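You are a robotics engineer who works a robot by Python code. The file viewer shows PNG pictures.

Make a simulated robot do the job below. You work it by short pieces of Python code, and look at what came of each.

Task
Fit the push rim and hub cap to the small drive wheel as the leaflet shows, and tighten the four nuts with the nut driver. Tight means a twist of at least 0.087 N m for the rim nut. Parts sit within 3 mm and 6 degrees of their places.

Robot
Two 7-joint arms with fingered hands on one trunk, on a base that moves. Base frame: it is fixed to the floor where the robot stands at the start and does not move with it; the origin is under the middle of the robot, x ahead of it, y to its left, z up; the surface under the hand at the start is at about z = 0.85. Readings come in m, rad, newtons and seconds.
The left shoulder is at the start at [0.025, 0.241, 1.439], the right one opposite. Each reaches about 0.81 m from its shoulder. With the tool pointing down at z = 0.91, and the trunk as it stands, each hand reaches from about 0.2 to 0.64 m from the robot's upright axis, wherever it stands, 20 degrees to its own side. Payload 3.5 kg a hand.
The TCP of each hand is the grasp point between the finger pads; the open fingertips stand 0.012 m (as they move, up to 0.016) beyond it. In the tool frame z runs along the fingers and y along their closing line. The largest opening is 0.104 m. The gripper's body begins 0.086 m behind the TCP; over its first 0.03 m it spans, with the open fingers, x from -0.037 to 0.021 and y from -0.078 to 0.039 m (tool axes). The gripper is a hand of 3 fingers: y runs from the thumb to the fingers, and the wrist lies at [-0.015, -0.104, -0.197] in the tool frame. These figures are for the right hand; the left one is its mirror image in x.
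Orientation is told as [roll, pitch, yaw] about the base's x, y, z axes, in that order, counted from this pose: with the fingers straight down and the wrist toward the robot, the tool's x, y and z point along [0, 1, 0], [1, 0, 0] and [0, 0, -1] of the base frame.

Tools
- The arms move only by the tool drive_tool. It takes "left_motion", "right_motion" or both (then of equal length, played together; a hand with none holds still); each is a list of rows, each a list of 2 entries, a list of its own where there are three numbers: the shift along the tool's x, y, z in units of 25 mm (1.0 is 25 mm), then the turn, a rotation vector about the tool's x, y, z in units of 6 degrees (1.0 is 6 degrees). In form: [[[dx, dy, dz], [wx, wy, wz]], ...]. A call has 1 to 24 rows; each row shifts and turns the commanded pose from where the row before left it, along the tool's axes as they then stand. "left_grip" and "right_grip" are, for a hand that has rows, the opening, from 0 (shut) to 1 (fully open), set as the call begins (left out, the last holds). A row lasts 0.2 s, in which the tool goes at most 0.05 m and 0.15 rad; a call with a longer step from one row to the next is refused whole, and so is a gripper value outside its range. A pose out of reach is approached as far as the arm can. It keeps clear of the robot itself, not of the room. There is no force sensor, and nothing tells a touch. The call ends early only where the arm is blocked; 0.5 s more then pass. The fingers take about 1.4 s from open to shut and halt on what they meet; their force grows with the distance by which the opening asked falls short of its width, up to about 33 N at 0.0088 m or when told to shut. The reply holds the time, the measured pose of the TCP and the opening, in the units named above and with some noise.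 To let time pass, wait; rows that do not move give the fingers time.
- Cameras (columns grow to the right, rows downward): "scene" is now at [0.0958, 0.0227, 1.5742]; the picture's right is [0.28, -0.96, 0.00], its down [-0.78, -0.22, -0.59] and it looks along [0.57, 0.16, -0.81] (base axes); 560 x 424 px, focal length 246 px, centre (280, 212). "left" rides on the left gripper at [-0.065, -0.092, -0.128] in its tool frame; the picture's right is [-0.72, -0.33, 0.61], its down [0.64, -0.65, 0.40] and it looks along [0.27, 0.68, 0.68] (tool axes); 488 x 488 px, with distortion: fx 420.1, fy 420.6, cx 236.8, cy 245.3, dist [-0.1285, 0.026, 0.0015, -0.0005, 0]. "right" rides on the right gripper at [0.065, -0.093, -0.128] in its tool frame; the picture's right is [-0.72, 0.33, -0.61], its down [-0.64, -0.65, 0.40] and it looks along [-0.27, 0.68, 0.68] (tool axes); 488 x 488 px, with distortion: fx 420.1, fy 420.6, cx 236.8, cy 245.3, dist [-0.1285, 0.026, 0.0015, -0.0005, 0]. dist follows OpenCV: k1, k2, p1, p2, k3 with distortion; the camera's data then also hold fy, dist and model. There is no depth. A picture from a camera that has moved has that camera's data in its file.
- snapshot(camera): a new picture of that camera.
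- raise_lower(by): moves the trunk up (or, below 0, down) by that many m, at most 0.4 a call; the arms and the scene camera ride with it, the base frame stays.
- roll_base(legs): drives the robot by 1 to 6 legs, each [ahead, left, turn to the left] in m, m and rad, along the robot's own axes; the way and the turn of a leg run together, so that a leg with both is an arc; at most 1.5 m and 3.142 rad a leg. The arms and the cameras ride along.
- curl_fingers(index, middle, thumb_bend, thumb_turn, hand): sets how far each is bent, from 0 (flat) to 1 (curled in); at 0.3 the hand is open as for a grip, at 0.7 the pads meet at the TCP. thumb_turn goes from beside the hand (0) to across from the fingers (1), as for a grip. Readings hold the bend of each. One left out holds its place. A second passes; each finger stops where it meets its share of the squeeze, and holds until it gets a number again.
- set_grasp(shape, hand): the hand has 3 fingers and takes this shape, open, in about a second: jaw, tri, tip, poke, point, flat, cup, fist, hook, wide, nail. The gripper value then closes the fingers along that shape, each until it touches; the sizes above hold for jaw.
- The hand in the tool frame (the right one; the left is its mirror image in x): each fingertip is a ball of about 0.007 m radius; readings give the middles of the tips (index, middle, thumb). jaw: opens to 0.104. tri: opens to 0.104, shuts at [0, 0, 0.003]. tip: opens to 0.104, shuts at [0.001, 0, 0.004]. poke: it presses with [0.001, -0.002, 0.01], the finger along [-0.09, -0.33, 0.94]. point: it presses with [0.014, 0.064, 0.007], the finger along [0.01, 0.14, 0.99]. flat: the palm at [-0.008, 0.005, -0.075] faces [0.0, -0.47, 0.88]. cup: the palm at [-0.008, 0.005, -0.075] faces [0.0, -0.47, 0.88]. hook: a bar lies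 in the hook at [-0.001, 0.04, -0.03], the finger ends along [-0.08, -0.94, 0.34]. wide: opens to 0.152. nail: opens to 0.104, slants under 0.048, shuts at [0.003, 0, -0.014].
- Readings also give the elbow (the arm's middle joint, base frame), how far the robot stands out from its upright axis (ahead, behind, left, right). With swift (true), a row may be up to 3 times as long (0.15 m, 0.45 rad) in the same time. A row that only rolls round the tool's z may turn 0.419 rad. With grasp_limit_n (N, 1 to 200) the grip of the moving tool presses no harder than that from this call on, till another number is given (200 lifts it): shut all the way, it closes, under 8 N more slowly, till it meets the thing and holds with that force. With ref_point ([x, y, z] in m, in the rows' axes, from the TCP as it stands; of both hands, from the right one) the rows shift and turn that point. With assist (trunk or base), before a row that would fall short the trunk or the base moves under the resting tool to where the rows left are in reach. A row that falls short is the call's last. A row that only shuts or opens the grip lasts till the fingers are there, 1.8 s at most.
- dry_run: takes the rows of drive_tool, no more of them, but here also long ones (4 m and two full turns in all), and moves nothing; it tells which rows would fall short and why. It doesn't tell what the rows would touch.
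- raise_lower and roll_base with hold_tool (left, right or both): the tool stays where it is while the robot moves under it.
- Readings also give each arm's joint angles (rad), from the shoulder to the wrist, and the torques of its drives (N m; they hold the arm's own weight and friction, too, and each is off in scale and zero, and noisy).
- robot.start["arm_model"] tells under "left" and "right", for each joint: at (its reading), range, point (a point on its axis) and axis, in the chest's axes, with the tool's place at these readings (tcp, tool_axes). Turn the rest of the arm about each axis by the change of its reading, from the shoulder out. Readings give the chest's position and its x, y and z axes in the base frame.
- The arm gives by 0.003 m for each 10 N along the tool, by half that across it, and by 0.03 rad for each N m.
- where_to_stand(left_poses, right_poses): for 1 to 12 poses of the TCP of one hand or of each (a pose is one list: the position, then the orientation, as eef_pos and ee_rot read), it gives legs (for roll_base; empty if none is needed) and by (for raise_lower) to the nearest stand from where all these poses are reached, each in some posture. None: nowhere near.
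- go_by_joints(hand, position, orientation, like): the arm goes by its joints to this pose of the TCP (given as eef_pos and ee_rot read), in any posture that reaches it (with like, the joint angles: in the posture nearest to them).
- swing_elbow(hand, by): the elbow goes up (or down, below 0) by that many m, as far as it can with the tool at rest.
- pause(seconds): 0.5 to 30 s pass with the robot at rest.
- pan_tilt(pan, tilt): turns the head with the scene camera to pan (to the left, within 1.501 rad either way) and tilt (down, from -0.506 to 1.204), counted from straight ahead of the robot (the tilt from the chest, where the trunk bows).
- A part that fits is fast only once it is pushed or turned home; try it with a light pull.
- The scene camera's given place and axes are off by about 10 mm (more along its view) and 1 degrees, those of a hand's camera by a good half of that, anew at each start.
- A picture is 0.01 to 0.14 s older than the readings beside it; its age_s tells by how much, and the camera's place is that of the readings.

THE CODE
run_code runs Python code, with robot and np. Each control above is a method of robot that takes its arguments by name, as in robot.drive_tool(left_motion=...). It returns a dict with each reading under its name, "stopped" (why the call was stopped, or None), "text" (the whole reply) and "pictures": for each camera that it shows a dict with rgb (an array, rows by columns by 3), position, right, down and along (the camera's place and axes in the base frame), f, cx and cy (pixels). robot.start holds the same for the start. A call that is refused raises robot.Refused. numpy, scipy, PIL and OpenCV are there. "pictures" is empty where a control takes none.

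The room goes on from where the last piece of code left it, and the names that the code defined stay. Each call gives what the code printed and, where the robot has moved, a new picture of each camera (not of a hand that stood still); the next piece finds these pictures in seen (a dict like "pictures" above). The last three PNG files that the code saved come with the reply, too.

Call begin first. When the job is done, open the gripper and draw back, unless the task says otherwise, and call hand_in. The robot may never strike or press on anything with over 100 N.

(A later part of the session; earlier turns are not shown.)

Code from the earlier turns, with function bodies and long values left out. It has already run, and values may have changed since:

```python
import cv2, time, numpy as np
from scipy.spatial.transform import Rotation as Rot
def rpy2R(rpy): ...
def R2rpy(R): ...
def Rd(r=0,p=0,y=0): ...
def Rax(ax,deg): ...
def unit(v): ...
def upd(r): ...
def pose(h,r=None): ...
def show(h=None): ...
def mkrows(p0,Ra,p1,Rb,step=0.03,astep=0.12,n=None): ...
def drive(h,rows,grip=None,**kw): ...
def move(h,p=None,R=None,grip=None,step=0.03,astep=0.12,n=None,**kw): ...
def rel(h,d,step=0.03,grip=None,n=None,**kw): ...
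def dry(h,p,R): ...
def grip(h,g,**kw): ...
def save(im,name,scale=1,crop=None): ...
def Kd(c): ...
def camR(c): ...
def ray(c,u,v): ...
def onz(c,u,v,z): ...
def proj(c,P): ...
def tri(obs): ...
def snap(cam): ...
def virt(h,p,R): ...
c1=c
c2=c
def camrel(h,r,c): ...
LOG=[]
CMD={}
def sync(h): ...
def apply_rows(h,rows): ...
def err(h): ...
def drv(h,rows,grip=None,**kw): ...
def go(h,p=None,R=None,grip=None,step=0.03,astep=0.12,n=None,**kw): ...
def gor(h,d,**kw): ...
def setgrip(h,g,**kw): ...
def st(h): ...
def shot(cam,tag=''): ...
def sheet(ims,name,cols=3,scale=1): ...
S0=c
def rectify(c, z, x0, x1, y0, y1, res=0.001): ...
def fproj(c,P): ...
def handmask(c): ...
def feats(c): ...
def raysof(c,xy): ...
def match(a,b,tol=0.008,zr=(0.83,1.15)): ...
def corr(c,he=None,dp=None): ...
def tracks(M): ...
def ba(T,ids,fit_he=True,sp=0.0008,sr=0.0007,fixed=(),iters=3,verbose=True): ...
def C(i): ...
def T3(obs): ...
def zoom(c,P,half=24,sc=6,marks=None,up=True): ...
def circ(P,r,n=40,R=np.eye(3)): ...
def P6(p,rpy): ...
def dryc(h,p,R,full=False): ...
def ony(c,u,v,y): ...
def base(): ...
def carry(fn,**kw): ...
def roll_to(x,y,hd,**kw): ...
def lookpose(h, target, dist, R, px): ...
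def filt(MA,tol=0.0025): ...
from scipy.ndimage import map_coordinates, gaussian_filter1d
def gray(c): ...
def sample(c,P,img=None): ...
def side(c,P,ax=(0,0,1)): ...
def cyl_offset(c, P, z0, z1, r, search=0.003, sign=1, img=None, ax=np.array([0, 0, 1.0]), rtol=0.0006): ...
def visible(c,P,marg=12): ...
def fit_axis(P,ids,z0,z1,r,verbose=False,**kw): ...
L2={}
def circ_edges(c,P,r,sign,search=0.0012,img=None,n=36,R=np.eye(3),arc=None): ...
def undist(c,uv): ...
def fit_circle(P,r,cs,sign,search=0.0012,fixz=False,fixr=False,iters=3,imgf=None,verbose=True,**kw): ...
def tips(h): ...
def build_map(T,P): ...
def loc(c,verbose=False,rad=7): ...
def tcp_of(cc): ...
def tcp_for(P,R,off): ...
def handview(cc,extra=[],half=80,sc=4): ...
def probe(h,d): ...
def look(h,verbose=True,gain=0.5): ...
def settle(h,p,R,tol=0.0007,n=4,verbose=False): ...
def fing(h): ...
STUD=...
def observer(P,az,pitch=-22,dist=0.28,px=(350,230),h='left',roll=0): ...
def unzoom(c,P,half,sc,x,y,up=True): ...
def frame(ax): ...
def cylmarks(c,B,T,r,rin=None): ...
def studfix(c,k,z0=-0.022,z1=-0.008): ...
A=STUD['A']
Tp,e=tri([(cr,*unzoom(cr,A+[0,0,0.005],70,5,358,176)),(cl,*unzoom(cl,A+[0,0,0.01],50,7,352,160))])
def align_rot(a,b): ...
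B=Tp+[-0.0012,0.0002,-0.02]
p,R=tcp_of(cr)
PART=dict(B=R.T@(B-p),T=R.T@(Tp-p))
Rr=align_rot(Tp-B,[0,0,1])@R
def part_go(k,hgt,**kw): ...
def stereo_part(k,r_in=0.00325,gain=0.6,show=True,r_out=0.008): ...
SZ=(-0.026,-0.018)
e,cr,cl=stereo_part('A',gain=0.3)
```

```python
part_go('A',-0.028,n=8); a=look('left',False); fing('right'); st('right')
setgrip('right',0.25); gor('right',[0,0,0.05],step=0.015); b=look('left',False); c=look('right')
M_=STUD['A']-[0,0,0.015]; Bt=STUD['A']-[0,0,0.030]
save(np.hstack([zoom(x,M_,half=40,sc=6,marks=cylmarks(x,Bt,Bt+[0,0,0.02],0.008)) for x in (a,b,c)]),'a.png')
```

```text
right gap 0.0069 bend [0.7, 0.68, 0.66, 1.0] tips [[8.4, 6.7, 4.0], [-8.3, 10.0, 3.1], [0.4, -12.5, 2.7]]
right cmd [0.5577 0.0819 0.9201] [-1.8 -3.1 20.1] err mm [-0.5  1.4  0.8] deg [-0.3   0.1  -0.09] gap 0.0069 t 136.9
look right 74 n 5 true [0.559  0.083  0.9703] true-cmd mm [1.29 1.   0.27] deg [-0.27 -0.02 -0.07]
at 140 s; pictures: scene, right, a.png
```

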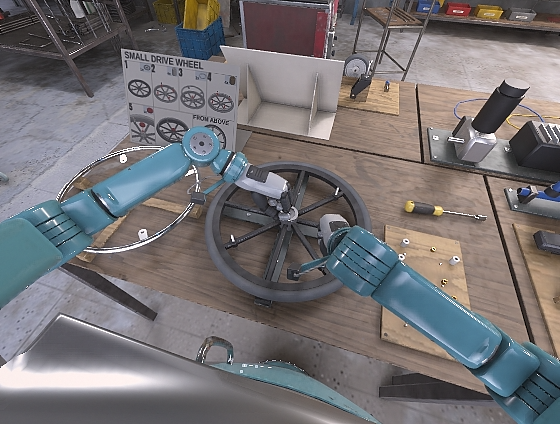

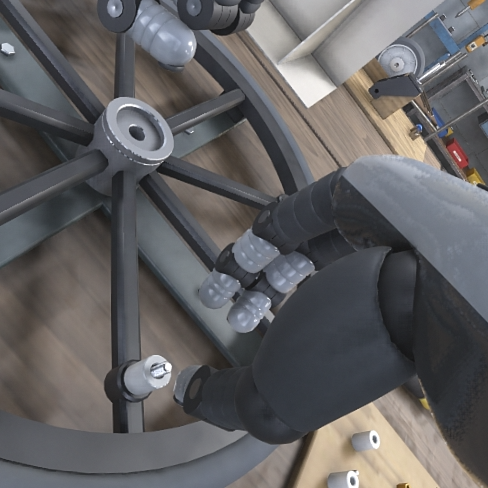

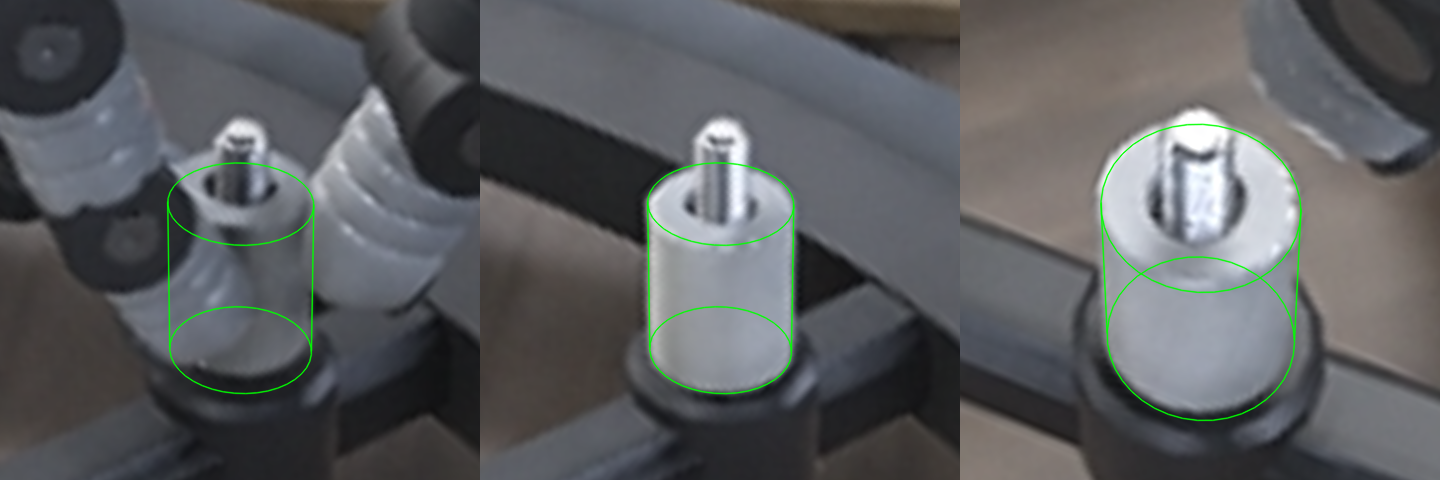

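```python
def pick_spacer(k,yaw=10):
    R=Rd(0,0,yaw); G=np.r_[L2[k][:2],0.8745]; pg=tcp_for(G,R,[-0.0006,0.0002,0.0036])
    p=CMD['right'][0]
    if p[2]<0.99: go('right',[p[0],p[1],1.0])
    go('right',np.r_[pg[:2],0.98],R,grip=0.33); go('right',pg+[0,0,0.03],R); look('right',gain=0.7)
    cc=settle('right',pg,R,tol=0.0009)
    setgrip('right',0.0,grasp_limit_n=8); fing('right'); a=look('right',gain=0)
    gor('right',[0,0,0.03],step=0.01); b=look('right')
    gor('right',[0,0,0.09])
    sheet([handview(a,[circ(L2[k],0.008)]),handview(b)],'b.png',2)
def first_look(k,r_in=0.00325,r_out=0.008):
    global cr,cl,Tp
    cr=look('right',False); cl=look('left',False)
    for c in (cr,cl): o,rr,sc,n=cyl_offset(c,STUD[k],*SZ,0.003,search=0.002); c['position']=c['position']-o*n; print('stud off',round(o*1e3,2),c['nloc'])
    p,R=tcp_of(cr); T0=p+R@PART['T']
    Tp,_=fit_circle(T0,r_in,[cr,cl],1,search=0.002,fixr=True,iters=5); Tp=Tp+[0,0,0.0004]
    print('top in tool',(R.T@(Tp-p)*1e3).round(2))
    showB(Tp+R@(PART['B']-PART['T']),r_in,r_out)
def showB(B_,r_in=0.00325,r_out=0.008):
    global B
    B=B_; print('B-T mm',((B-Tp)*1e3).round(2))
    M_=B+[0,0,0.004]
    save(np.hstack([zoom(cr,M_,half=50,sc=7,marks=cylmarks(cr,B,Tp,r_out,r_in)),zoom(cl,M_,half=35,sc=10,marks=cylmarks(cl,B,Tp,r_out,r_in))]),'a.png')
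def accept():
    global Rr,PART
    p,R=tcp_of(cr); PART=dict(B=R.T@(B-p),T=R.T@(Tp-p)); Rr=align_rot(Tp-B,[0,0,1])@R; print(PART,np.degrees(R2rpy(Rr)))
pick_spacer('s4')
pl,Rl=observer(STUD['B']+[0,0,0.01],-60); print(pl,dryc('left',pl,Rl))
Rr=Rd(-1.5,-3,30); print(dryc('right',STUD['B']+[0,0,0.0],Rr))
```

```text
look right 75 n 34 true [ 0.7167 -0.2277  0.9074] true-cmd mm [-1.85 -0.73 -0.7 ] deg [ 0.12 -0.12 -0.12]
settled right tries 1 err mm [ 0.19 -0.67  0.43] n 27
right gap 0.009 bend [0.68, 0.67, 0.66, 1.0] tips [[9.1, 9.5, 4.1], [-9.5, 10.9, 3.7], [0.2, -13.8, 3.2]]
look right 77 n 29 true [ 0.718  -0.228   0.8788] true-cmd mm [-0.57 -0.69  0.45] deg [ 0.01 -0.04 -0.05]
look right 78 n 50 true [ 0.7189 -0.2273  0.9079] true-cmd mm [ 0.33 -0.04 -0.46] deg [ 0.08 -0.03 -0.1 ]
[0.7844 0.2297 1.0008] every row is in reach
every row is in reach
at 149 s; pictures: scene, right, b.png
```

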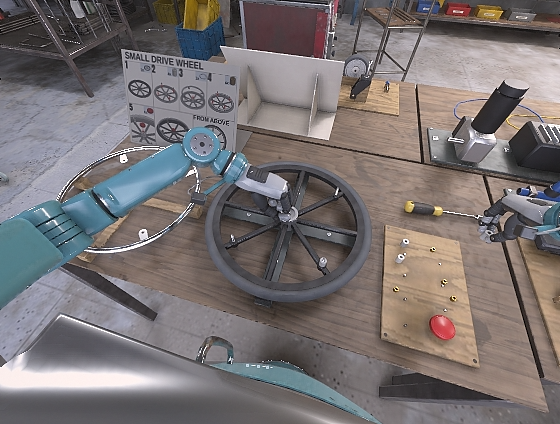

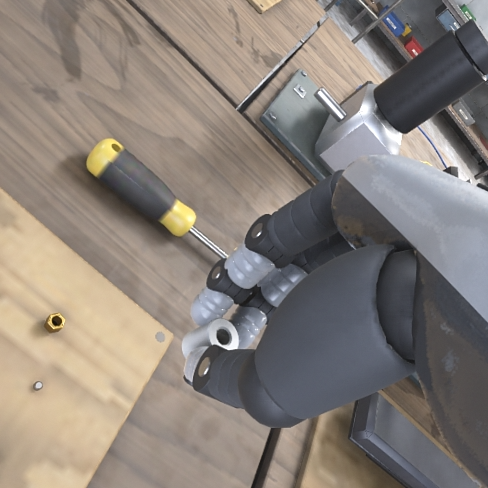

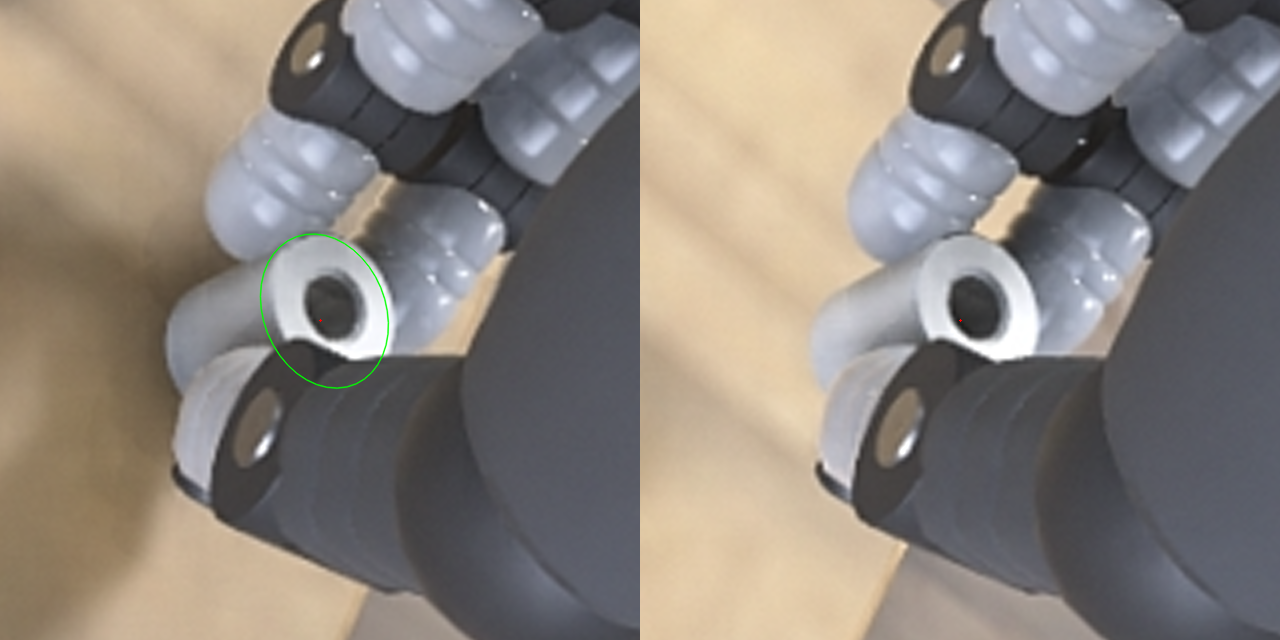

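```python
pl,Rl=observer(STUD['B']+[0,0,0.01],-62,dist=0.29)
go('left',pl+[0,0.02,0.02],Rl)
go('right',STUD['B']+[0,0,0.06],Rr); go('left',pl,Rl); look('right')
PART=dict(B=np.array([-0.0003,-0.0003,0.0183]),T=np.array([-0.0005,0.0005,-0.0017]))
part_go('B',0.009); SZ=(-0.024,-0.010); first_look('B')
```

```text
!! ['left hand out of reach, approached as far as the arm can: row 7 (row 7: the arm is stretched; short by 0.003 m and 0.0 rad)'] [-2.4397 -0.7963  3.8228] [-0.5176 -0.1043 -0.0795]
!! ['left hand out of reach, approached as far as the arm can: row 2 (row 2: the arm is stretched; short by 0.011 m and 0.0 rad)'] [-1.5397  5.6037  6.5228] [ 0.3867 -0.1829 -0.0227]
look right 79 n 9 true [0.7849 0.1121 0.9889] true-cmd mm [-0.49  1.44 -2.06] deg [-0.02  0.05  0.14]
stud off -0.2 8
stud off 0.4 11
[0.7869 0.1108 0.9585] r 0.00325 views 2 rms mm 0.517
top in tool [-1.58  2.   -1.35]
B-T mm [  0.35  -0.17 -20.01]
at 156 s; pictures: scene, right, left, a.png
```

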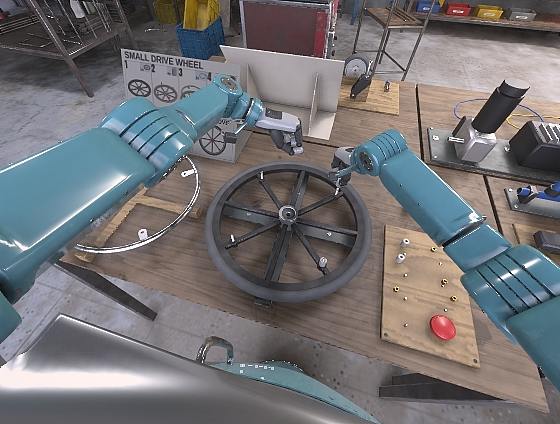

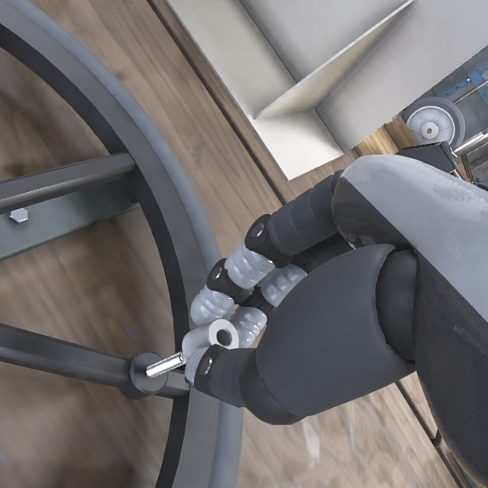

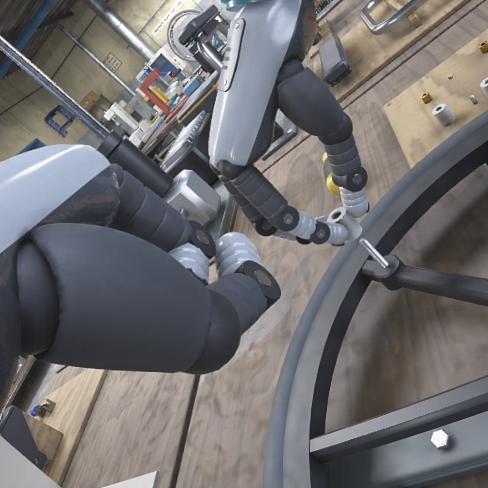

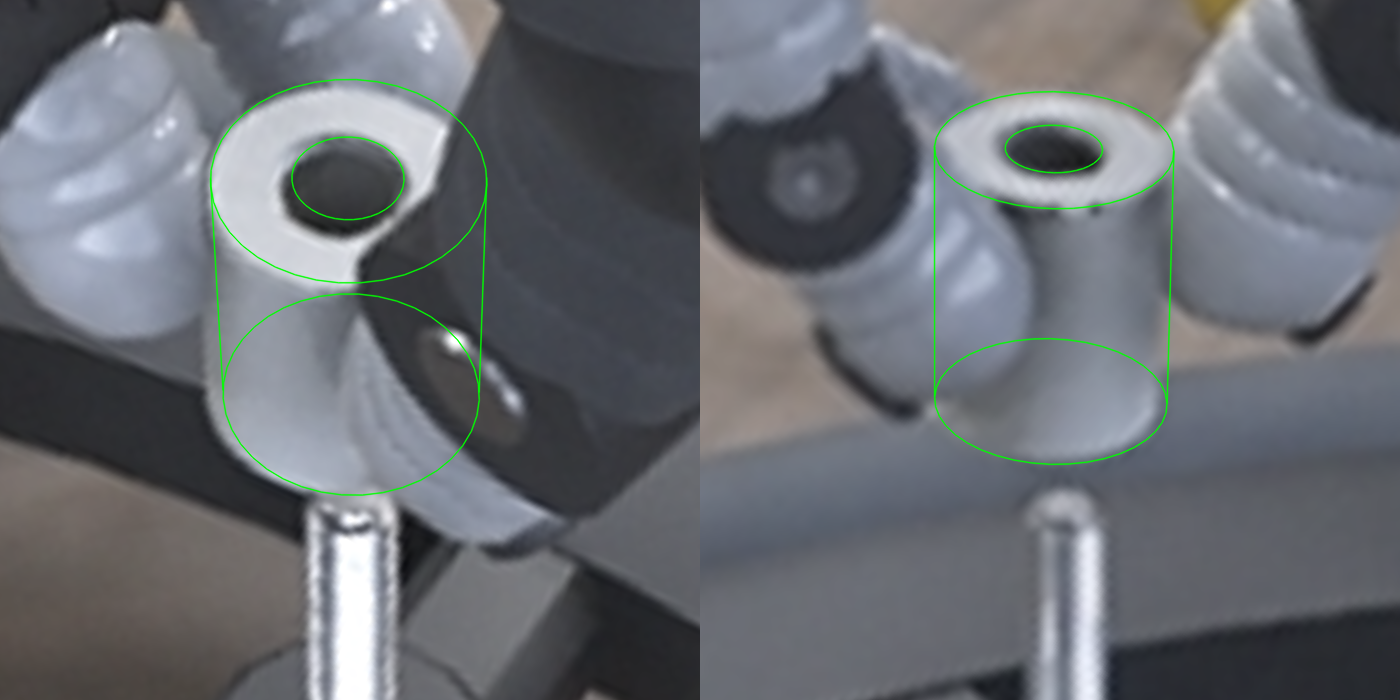

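```python
def stud_off(c,k,z0,z1,search=0.002):
    P=STUD[k]; n=side(c,P); ds=0.00005; s=np.arange(-0.008,0.008,ds); zs=np.linspace(z0,z1,16)
    Q=P+s[None,:,None]*n+zs[:,None,None]*np.array([0,0,1.])
    v=np.log(np.clip(sample(c,Q),5,None)); g=gaussian_filter1d(v,3,axis=1,order=1)
    g=np.clip(g,-0.02,0.02).mean(0); f=lambda x:np.interp(x,s,g); off=np.arange(-search,search,ds/2)
    sc=np.sqrt(np.maximum(f(off-0.0031),0)*np.maximum(-f(off+0.0031),0)); return off[sc.argmax()],n
def studmarks(c,k,z0=-0.03):
    n=side(c,STUD[k]); return [np.array([STUD[k]+sg*0.003*n+[0,0,z0],STUD[k]+sg*0.003*n+[0,0,-0.001]]) for sg in(1,-1)]
def showB(B_=None,r_in=0.00325,r_out=0.008,name='a.png'):
    global B
    if B_ is not None: B=B_
    print('B-T mm',((B-Tp)*1e3).round(2),'B-stud',((B-STUD[K_])*1e3).round(2))
    M_=B+[0,0,0.002]
    save(np.hstack([zoom(cr,M_,half=50,sc=7,marks=cylmarks(cr,B,Tp,r_out,r_in)+studmarks(cr,K_)),zoom(cl,M_,half=35,sc=10,marks=cylmarks(cl,B,Tp,r_out,r_in)+studmarks(cl,K_))]),name)
def lat(dr,dl):
    # world xy shift that shows as dr, dl px to the right in the two zooms
    A=[];b=[]
    for c,d,sc in((cr,dr,7),(cl,dl,10)):
        n=side(c,B); k=np.linalg.norm(np.diff(proj(c,[B,B+n*0.001]),axis=0))*sc/0.001; A.append(n[:2]); b.append(d/k)
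    return np.r_[np.linalg.solve(A,b),0]
K_='B'
for c in (cr,cl):
    o,n=stud_off(c,'B',*SZ); print(o*1e3); c['position']=c['position']-o*n
Tp,e=tri([(cr,*proj(cr,Tp)[0]),(cl,*proj(cl,Tp)[0])])
showB(B)
```

```text
-0.05000000000001184
-0.5000000000000091
B-T mm [  0.35  -0.17 -20.01] B-stud [1.84 0.01 7.86]
at 156 s; pictures: a.png
```

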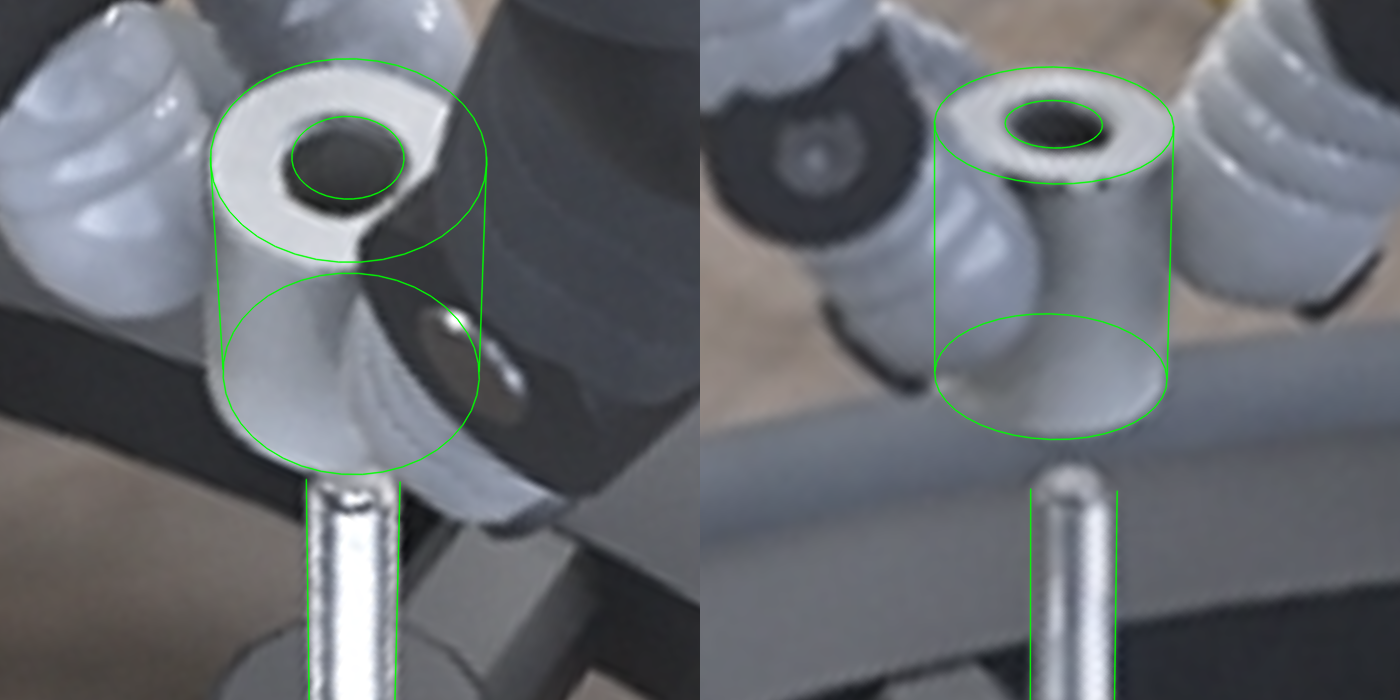

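```python
def two_looks(k):
    global cr,cl,K_
    K_=k; cr=look('right',False,gain=0); cl=look('left',False,gain=0)
    for c in (cr,cl): o,n=stud_off(c,k,*SZ); c['position']=c['position']-o*n; c['so']=o
def top_fit(T0,r_in=0.00335,search=0.002):
    rays=[]
    for c in (cr,cl):
        P,_=fit_circle(T0,r_in,[c],1,search=search,fixr=True,fixz=True,iters=4,verbose=False); rays.append(P)
    A=np.array([side(c,P)[:2] for c,P in zip((cr,cl),rays)]); b=[a@P[:2] for a,P in zip(A,rays)]; xy=np.linalg.solve(A,b)
    zs=[]
    for c,P in zip((cr,cl),rays):
        o=c['position']; zs.append(o[2]+(P[2]-o[2])*np.linalg.norm(xy-o[:2])/np.linalg.norm(P[:2]-o[:2]))
    return np.r_[xy,np.mean(zs)+0.0003]
def stereo_part(k,gain=0.6,r_in=0.00335,r_out=0.008,name='a.png'):
    global Tp
    two_looks(k); p,R=tcp_of(cr); T0=p+R@PART['T']; Tp=top_fit(T0,r_in)
    print('top vs rigid',((Tp-T0)*1e3).round(2),'n',cr['nloc'],cl['nloc'],'stud offs',round(cr['so']*1e3,2),round(cl['so']*1e3,2))
    pt=Tp-R@PART['T']; pc,Rc=CMD['right']; CMD['right']=(pc+gain*(pt-pc),Rc)
    showB(Tp+R@(PART['B']-PART['T']),r_in,r_out,name); return B-STUD[k]
Tp=Tp+lat(-4,5); B=B+lat(-17,0); accept()
part_go('B',0.003); stereo_part('B')
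```

```text
{'B': array([-0.0001,  0.0013,  0.0186]), 'T': array([-0.001 ,  0.0017, -0.0014])} [-2.6415 -1.1934 30.1981]
top vs rigid [-0.24 -0.04  0.43] n 9 14 stud offs 0.2 0.05
B-T mm [ -0.01   0.04 -20.03] B-stud [0.8  0.13 3.04]
at 157 s; pictures: scene, right, a.png
```

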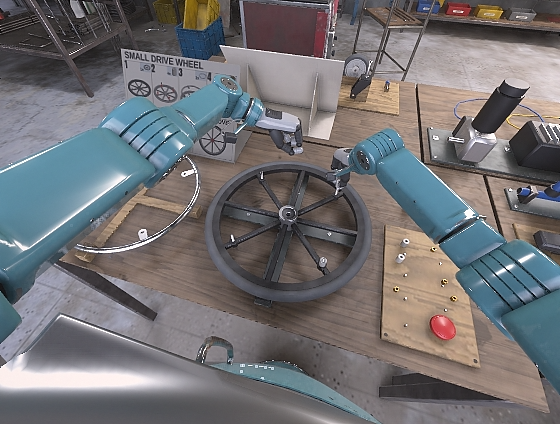

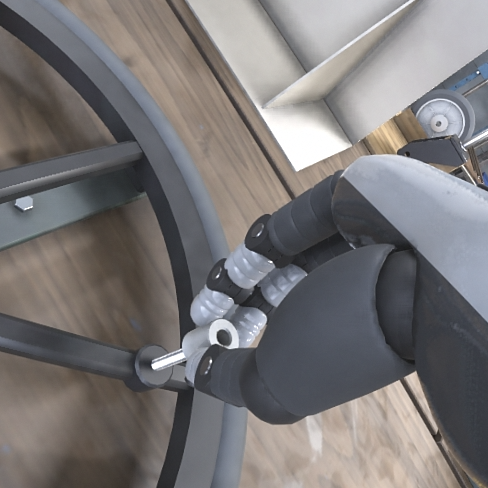

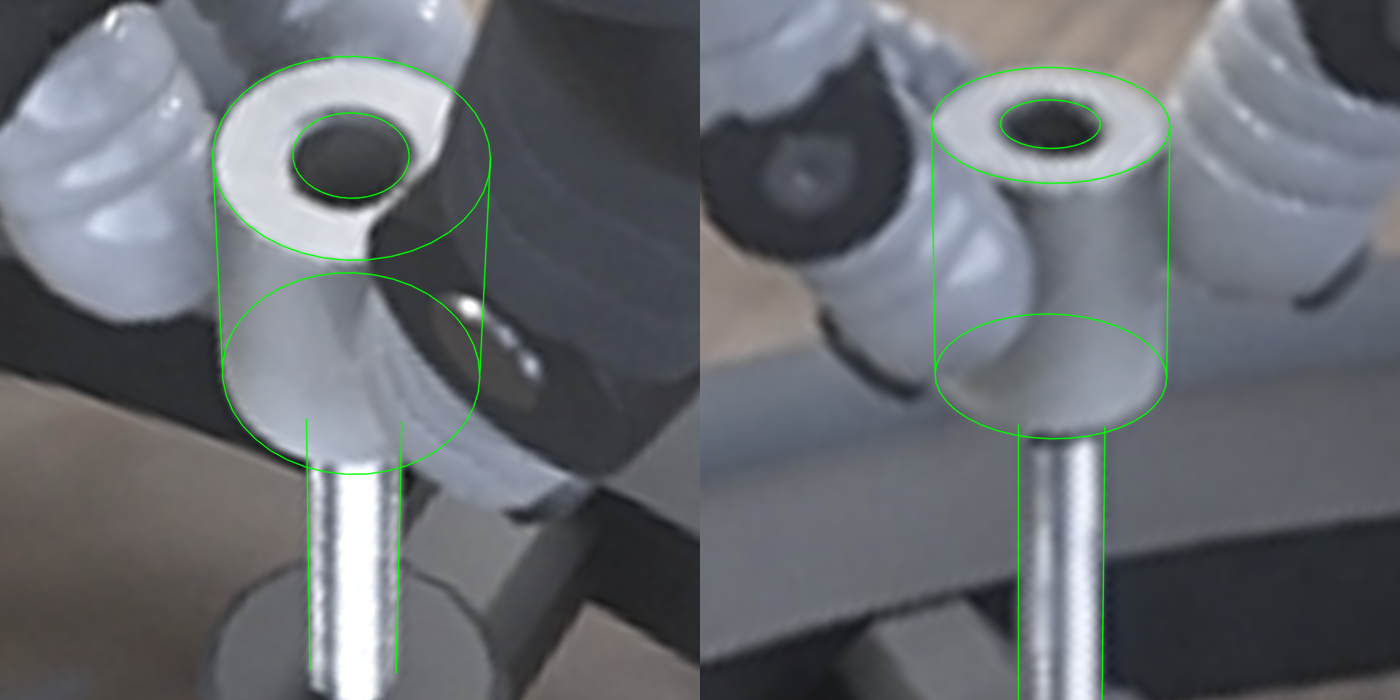

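```python
def seat_spacer(k):
    global SZ
    SZ=(-0.024,-0.012)
    for i in range(4):
        part_go(k,0.002); e=stereo_part(k)
        if np.linalg.norm(e[:2])<0.0006: break
    part_go(k,-0.005,n=3); SZ=(-0.027,-0.019); e=stereo_part(k,gain=0.3)
    if e[2]>-0.003 or np.linalg.norm(e[:2])>0.001: print('not in'); return False
    part_go(k,-0.028,n=8); a=look('left',False)
    setgrip('right',0.25); gor('right',[0,0,0.05],step=0.015); b=look('left',False); c=look('right')
    M_=STUD[k]-[0,0,0.015]; Bt=STUD[k]-[0,0,0.030]
    save(np.hstack([zoom(x,M_,half=40,sc=6,marks=cylmarks(x,Bt,Bt+[0,0,0.02],0.008)) for x in (a,b,c)]),'b.png'); return True
seat_spacer('B')
```

```text
top vs rigid [ 0.12 -0.03  0.17] n 10 14 stud offs 0.15 -0.0
B-T mm [  0.     0.03 -20.03] B-stud [ 0.31 -0.06  2.01]
top vs rigid [-0.02  0.02  0.2 ] n 12 11 stud offs 0.45 0.15
B-T mm [  0.01   0.   -20.03] B-stud [-1.08  0.04 -4.04]
not in
at 158 s; pictures: scene, right, a.png
```

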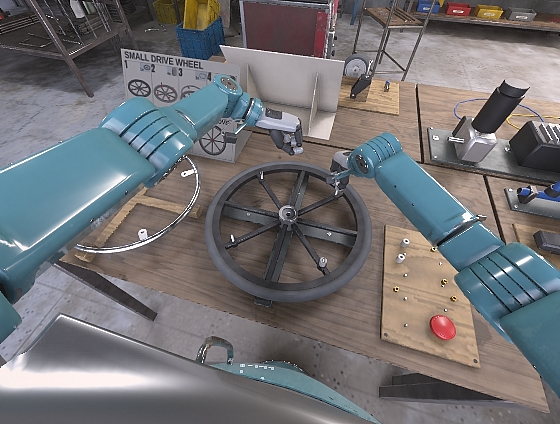

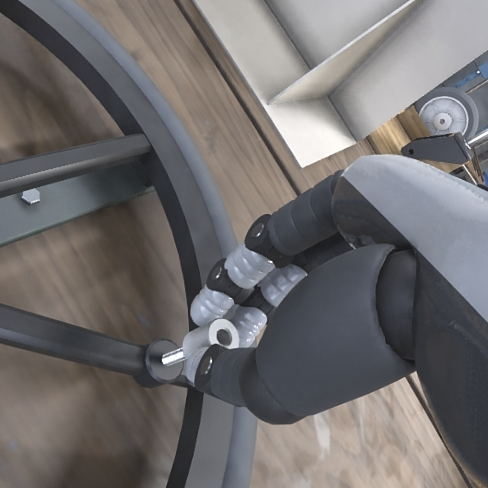

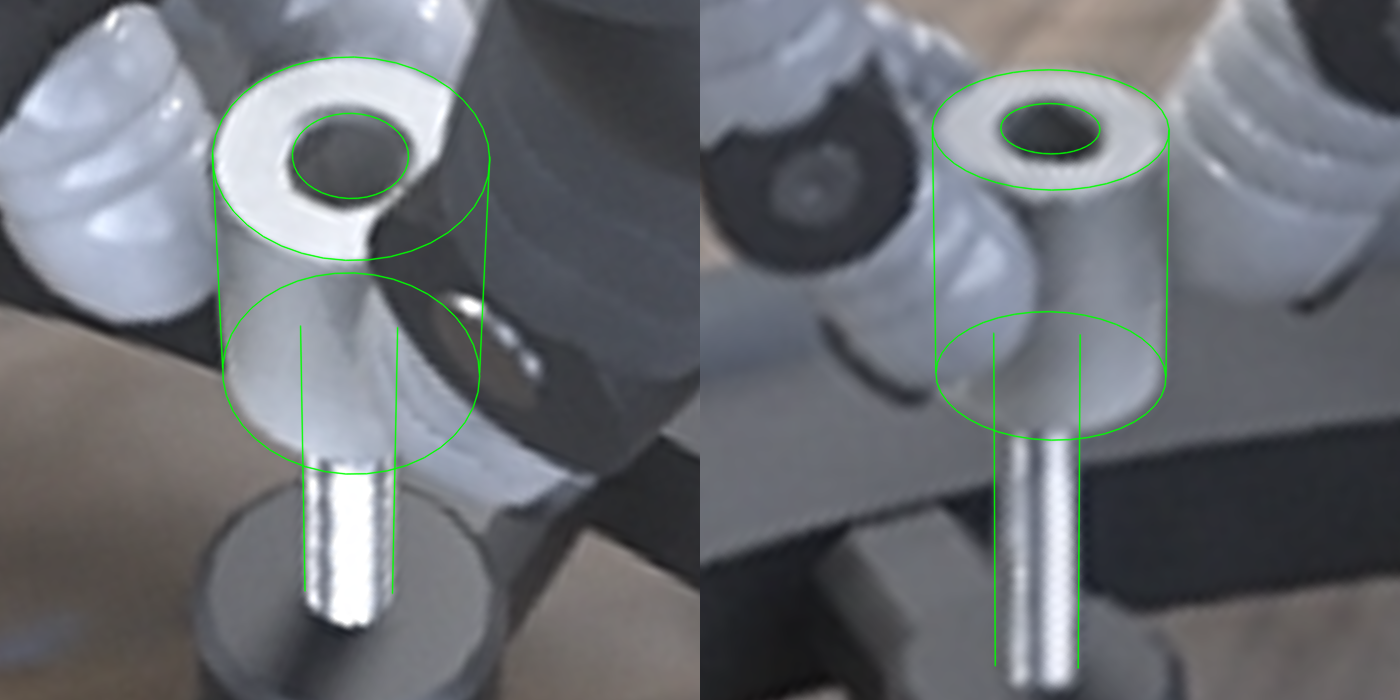

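```python
def finish_spacer(k):
    part_go(k,-0.028,n=8); a=look('left',False)
    setgrip('right',0.25); gor('right',[0,0,0.05],step=0.015); b=look('left',False); c=look('right')
    M_=STUD[k]-[0,0,0.015]; Bt=STUD[k]-[0,0,0.030]
    save(np.hstack([zoom(x,M_,half=40,sc=6,marks=cylmarks(x,Bt,Bt+[0,0,0.02],0.008)) for x in (a,b,c)]),'b.png')
finish_spacer('B')
```

```text
look right 90 n 6 true [0.7829 0.1103 0.9705] true-cmd mm [-0.65 -0.29 -1.02] deg [ 0.07 -0.01 -0.09]
at 163 s; pictures: scene, right, b.png
```

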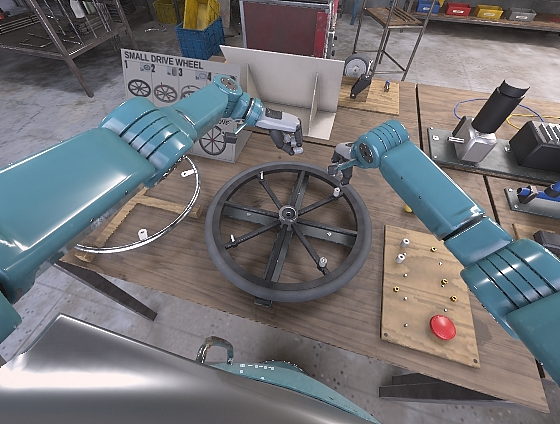

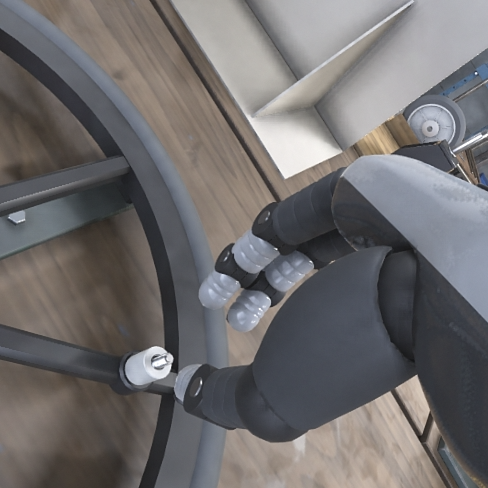

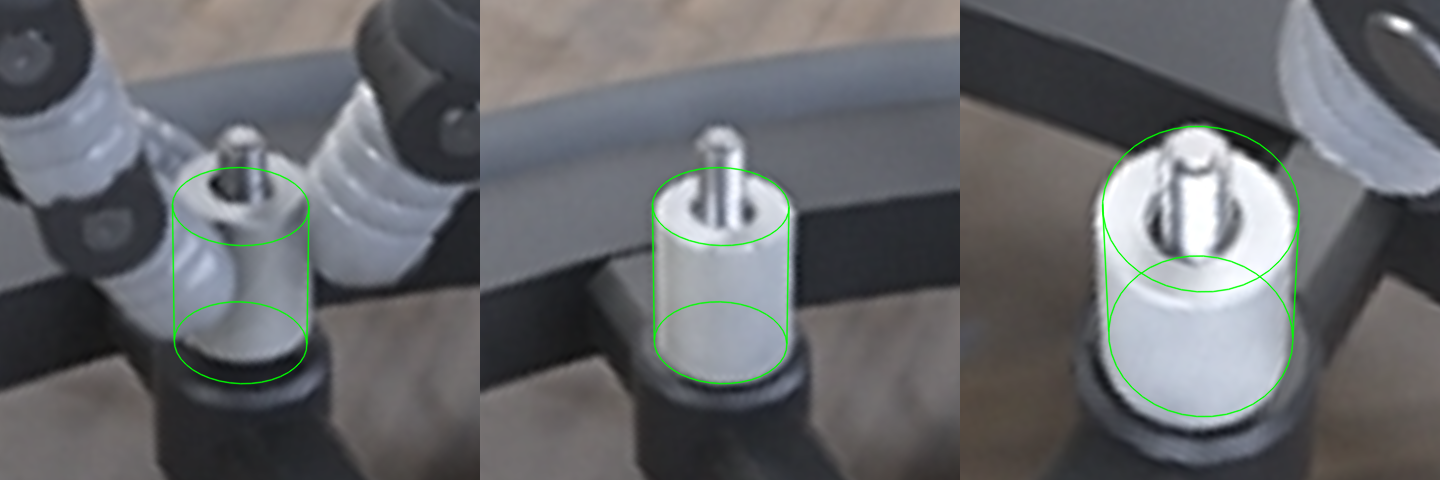

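```python
cA=dict(LOG[-1][1]); cA['cam']='left'; c1['cam']='left'; c2['cam']='left'
print('TR',tri([(corr(c2),360,30),(corr(cA),313,1),(S0,222,83)]))
print('BR',tri([(corr(cA),471,256),(C(4),245,75),(C(19),235,246)]))
print('TL',tri([(corr(c1),182,107),(S0,120,70)]))
print('BL',onz(corr(c1),262,274,0.85))
go('right',[0.62,-0.1,1.05],Rd(0,0,25))
go('left',[0.55,0.3,1.08],Rd(0,-10,-50))
r=roll_to(0.142,0.29,7.3); show()
```

```text
TR (array([0.9142, 0.4834, 1.126 ]), array([0.0039, 0.0018, 0.0053]))
BR (array([0.8173, 0.4823, 0.8571]), array([0.0007, 0.0011, 0.0017]))
TL (array([0.9164, 0.9218, 1.1139]), array([0.0015, 0.0015]))
BL [0.7703 0.9075 0.85  ]
base [0.1424 0.2881 0.124 ] chest [0.1637, 0.294, 1.3179]
left p [0.524  0.5492 1.0815] rpy [ -0.1  -9.9 -50.1] gap 0.096 q [0.663, 1.171, -0.667, 2.157, 1.466, -0.929, -0.239] t 170.5
right p [0.5917 0.1448 1.0493] rpy [-0.2  0.  25.4] gap 0.025 q [0.667, 0.883, -0.705, 2.255, 0.733, -1.428, 0.672] t 170.5
at 170 s; pictures: scene, right, left
```

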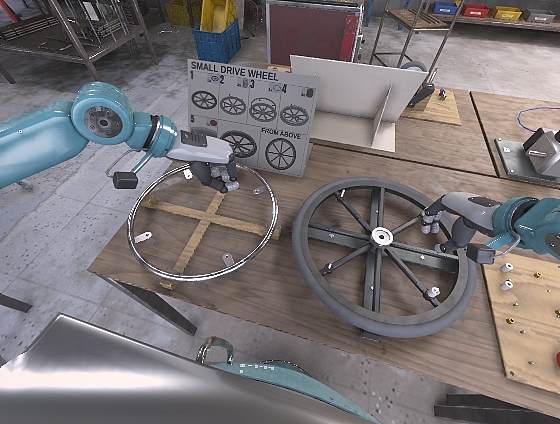

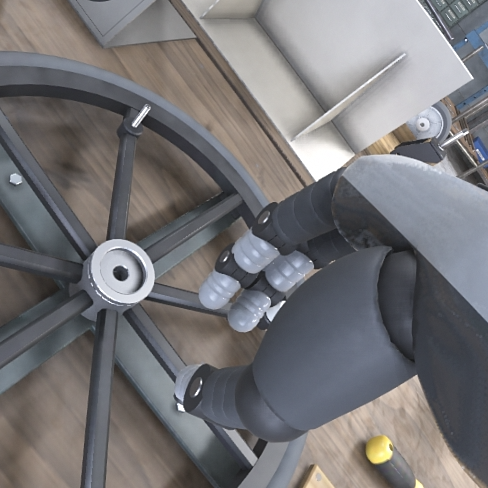

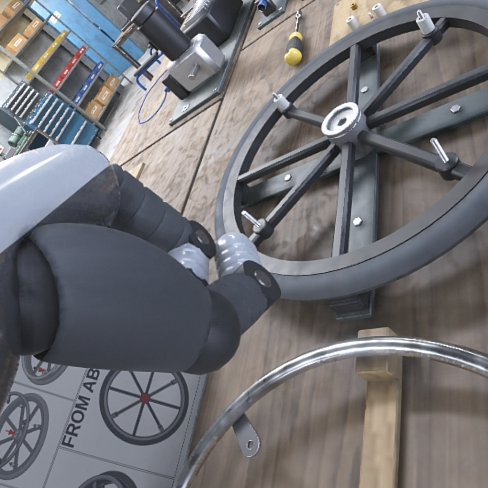

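```python
pick_spacer('s1',40)
pl,Rl=observer(STUD['C']+[0,0,0.01],-60,dist=0.29); print(pl,dryc('left',pl,Rl))
Rr=Rd(-2,-2,30); print(dryc('right',STUD['C']+[0,0,0.0],Rr))
```

```text
look right 91 n 20 true [ 0.7202 -0.101   0.9079] true-cmd mm [-0.17  3.1  -0.24] deg [ 0.04 -0.17 -0.16]
settled right tries 4 err mm [-0.26 -0.46 -0.95] n 22
right gap 0.0076 bend [0.68, 0.66, 0.67, 1.0] tips [[8.7, 8.4, 3.8], [-8.8, 11.7, 4.2], [0.0, -12.1, 2.8]]
look right 96 n 23 true [ 0.7204 -0.1047  0.8772] true-cmd mm [ 0.15 -0.35 -0.44] deg [-0.09  0.01  0.08]
look right 97 n 20 true [ 0.7197 -0.1042  0.9083] true-cmd mm [-0.55  0.16  0.7 ] deg [0.02 0.23 0.1 ]
[0.7506 0.4644 1.006 ] every row is in reach
every row is in reach
at 182 s; pictures: scene, right, b.png
```

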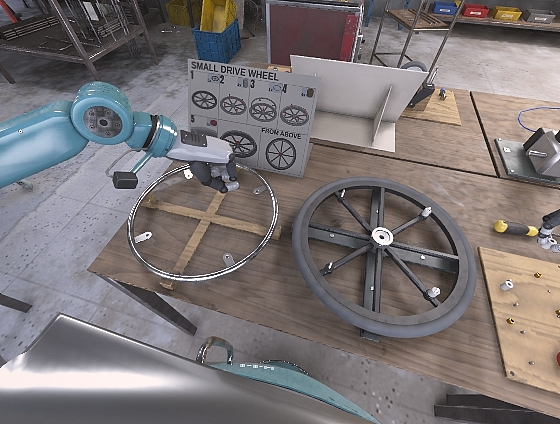

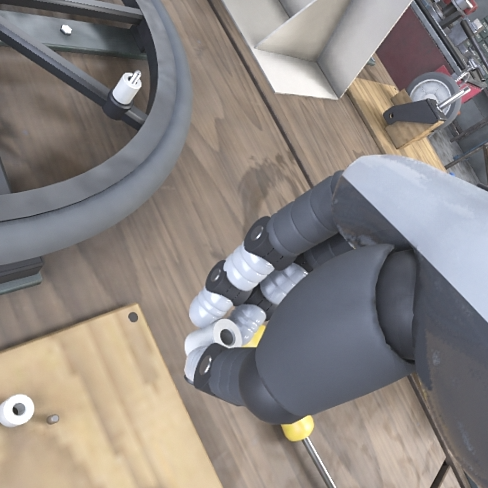

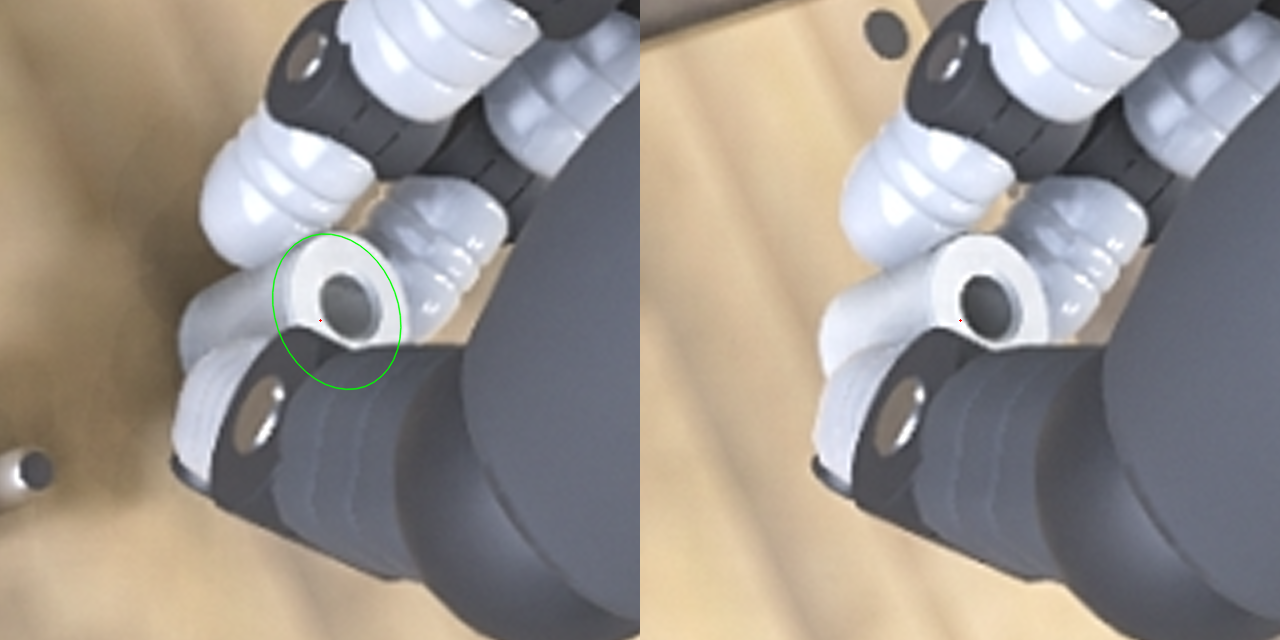

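```python
go('left',pl,Rl)
go('right',STUD['C']+[0,0,0.06],Rr); look('right')
PART=dict(B=np.array([-0.0003,0.0005,0.0172]),T=np.array([-0.001,0.0012,-0.0028]))
part_go('C',0.009); SZ=(-0.024,-0.010); stereo_part('C')
```

```text
look right 98 n 13 true [0.7577 0.3384 0.9931] true-cmd mm [1.96 0.57 2.14] deg [-0.04 -0.24 -0.13]
top vs rigid [ 1.24 -0.25 -0.14] n 14 2 stud offs -0.1 0.25
B-T mm [  0.09   0.01 -20.02] B-stud [2.03 0.01 8.56]
at 189 s; pictures: scene, right, left, a.png
```

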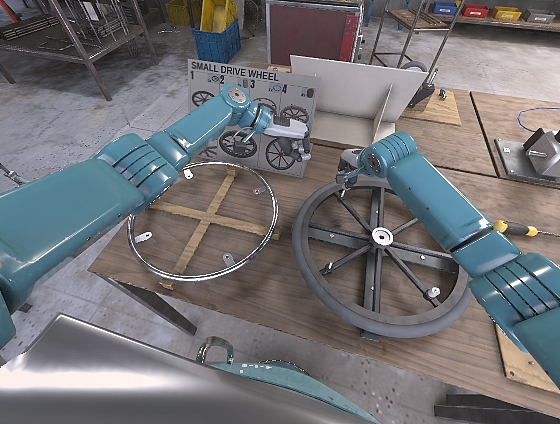

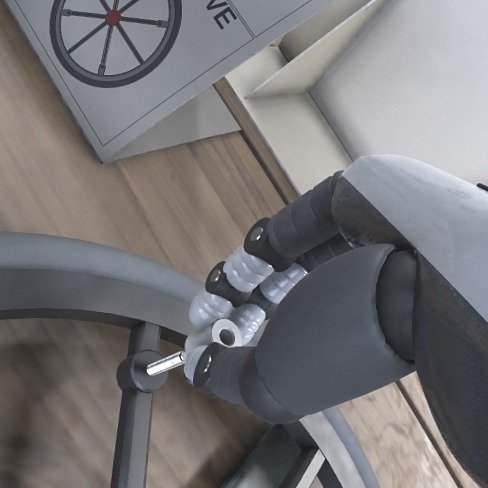

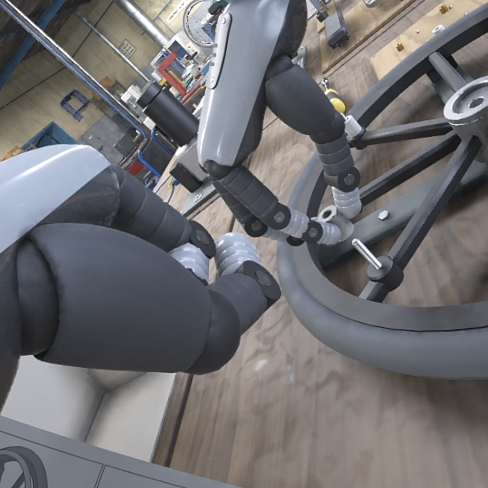

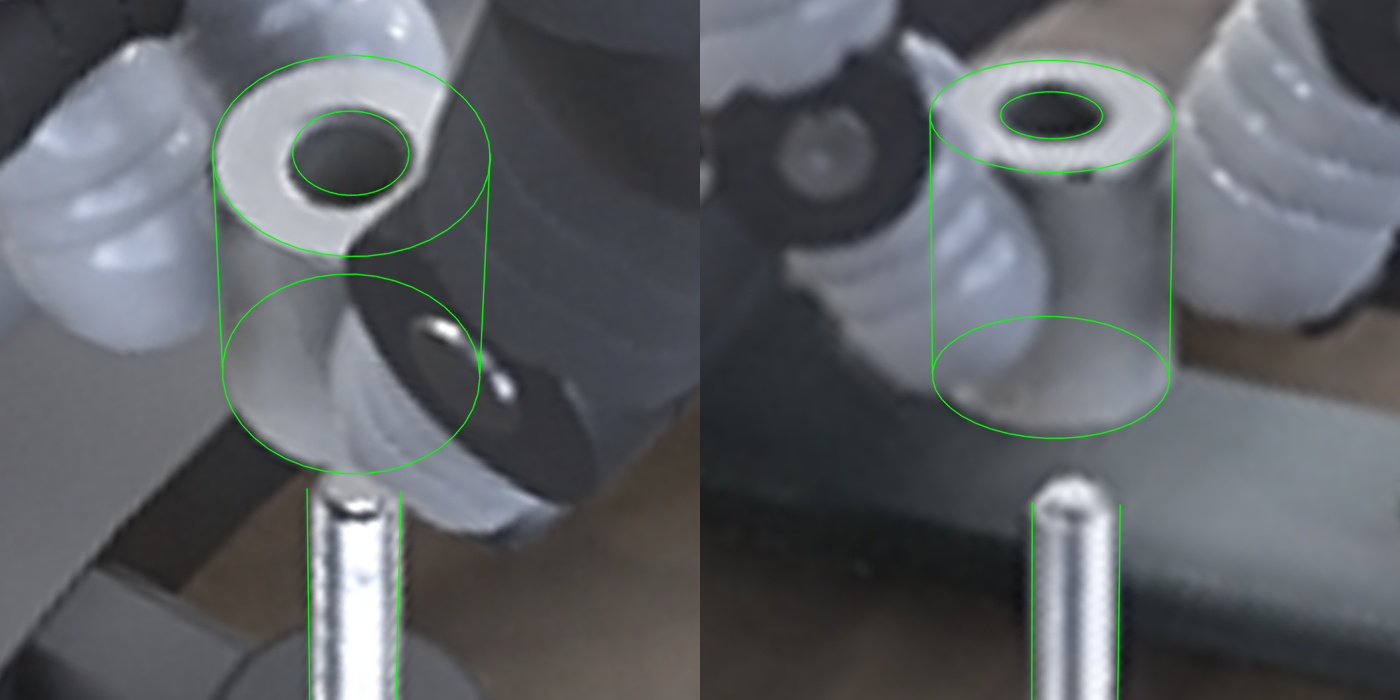

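```python
def seat_spacer(k):
    global SZ
    SZ=(-0.024,-0.012)
    for i in range(4):
        part_go(k,0.002); e=stereo_part(k)
        if np.linalg.norm(e[:2])<0.0006: break
    part_go(k,-0.005,n=3); SZ=(-0.027,-0.019); e=stereo_part(k,gain=0.3)
    if e[2]>-0.003 or np.linalg.norm(e[:2])>0.0014: print('not in'); return False
    finish_spacer(k); return True
B=B+lat(0,6); accept(); seat_spacer('C')
```

```text
{'B': array([-0.0008,  0.001 ,  0.0174]), 'T': array([-0.0018,  0.0021, -0.0026])} [-2.8539 -3.1558 29.9747]
top vs rigid [-0.09  0.03  0.11] n 19 1 stud offs 0.1 0.45
B-T mm [ -0.02   0.02 -20.03] B-stud [-0.79 -0.38  2.14]
top vs rigid [ 0.24 -0.01 -0.09] n 17 1 stud offs -0.25 0.7
B-T mm [  0.01   0.03 -20.03] B-stud [ 0.7  -0.04  1.41]
top vs rigid [-0.42  0.06  0.64] n 15 3 stud offs -0.25 1.55
B-T mm [  0.01   0.03 -20.03] B-stud [-0.03  0.15  2.38]
top vs rigid [-0.13  0.02 -0.19] n 8 2 stud offs 0.3 0.75
B-T mm [ -0.06   0.02 -20.03] B-stud [-0.29 -0.01 -6.17]
look right 111 n 18 true [0.7518 0.3377 0.9713] true-cmd mm [-1.37 -0.6   1.07] deg [ 0.08  0.01 -0.05]
at 195 s; pictures: scene, right, a.png, b.png
```

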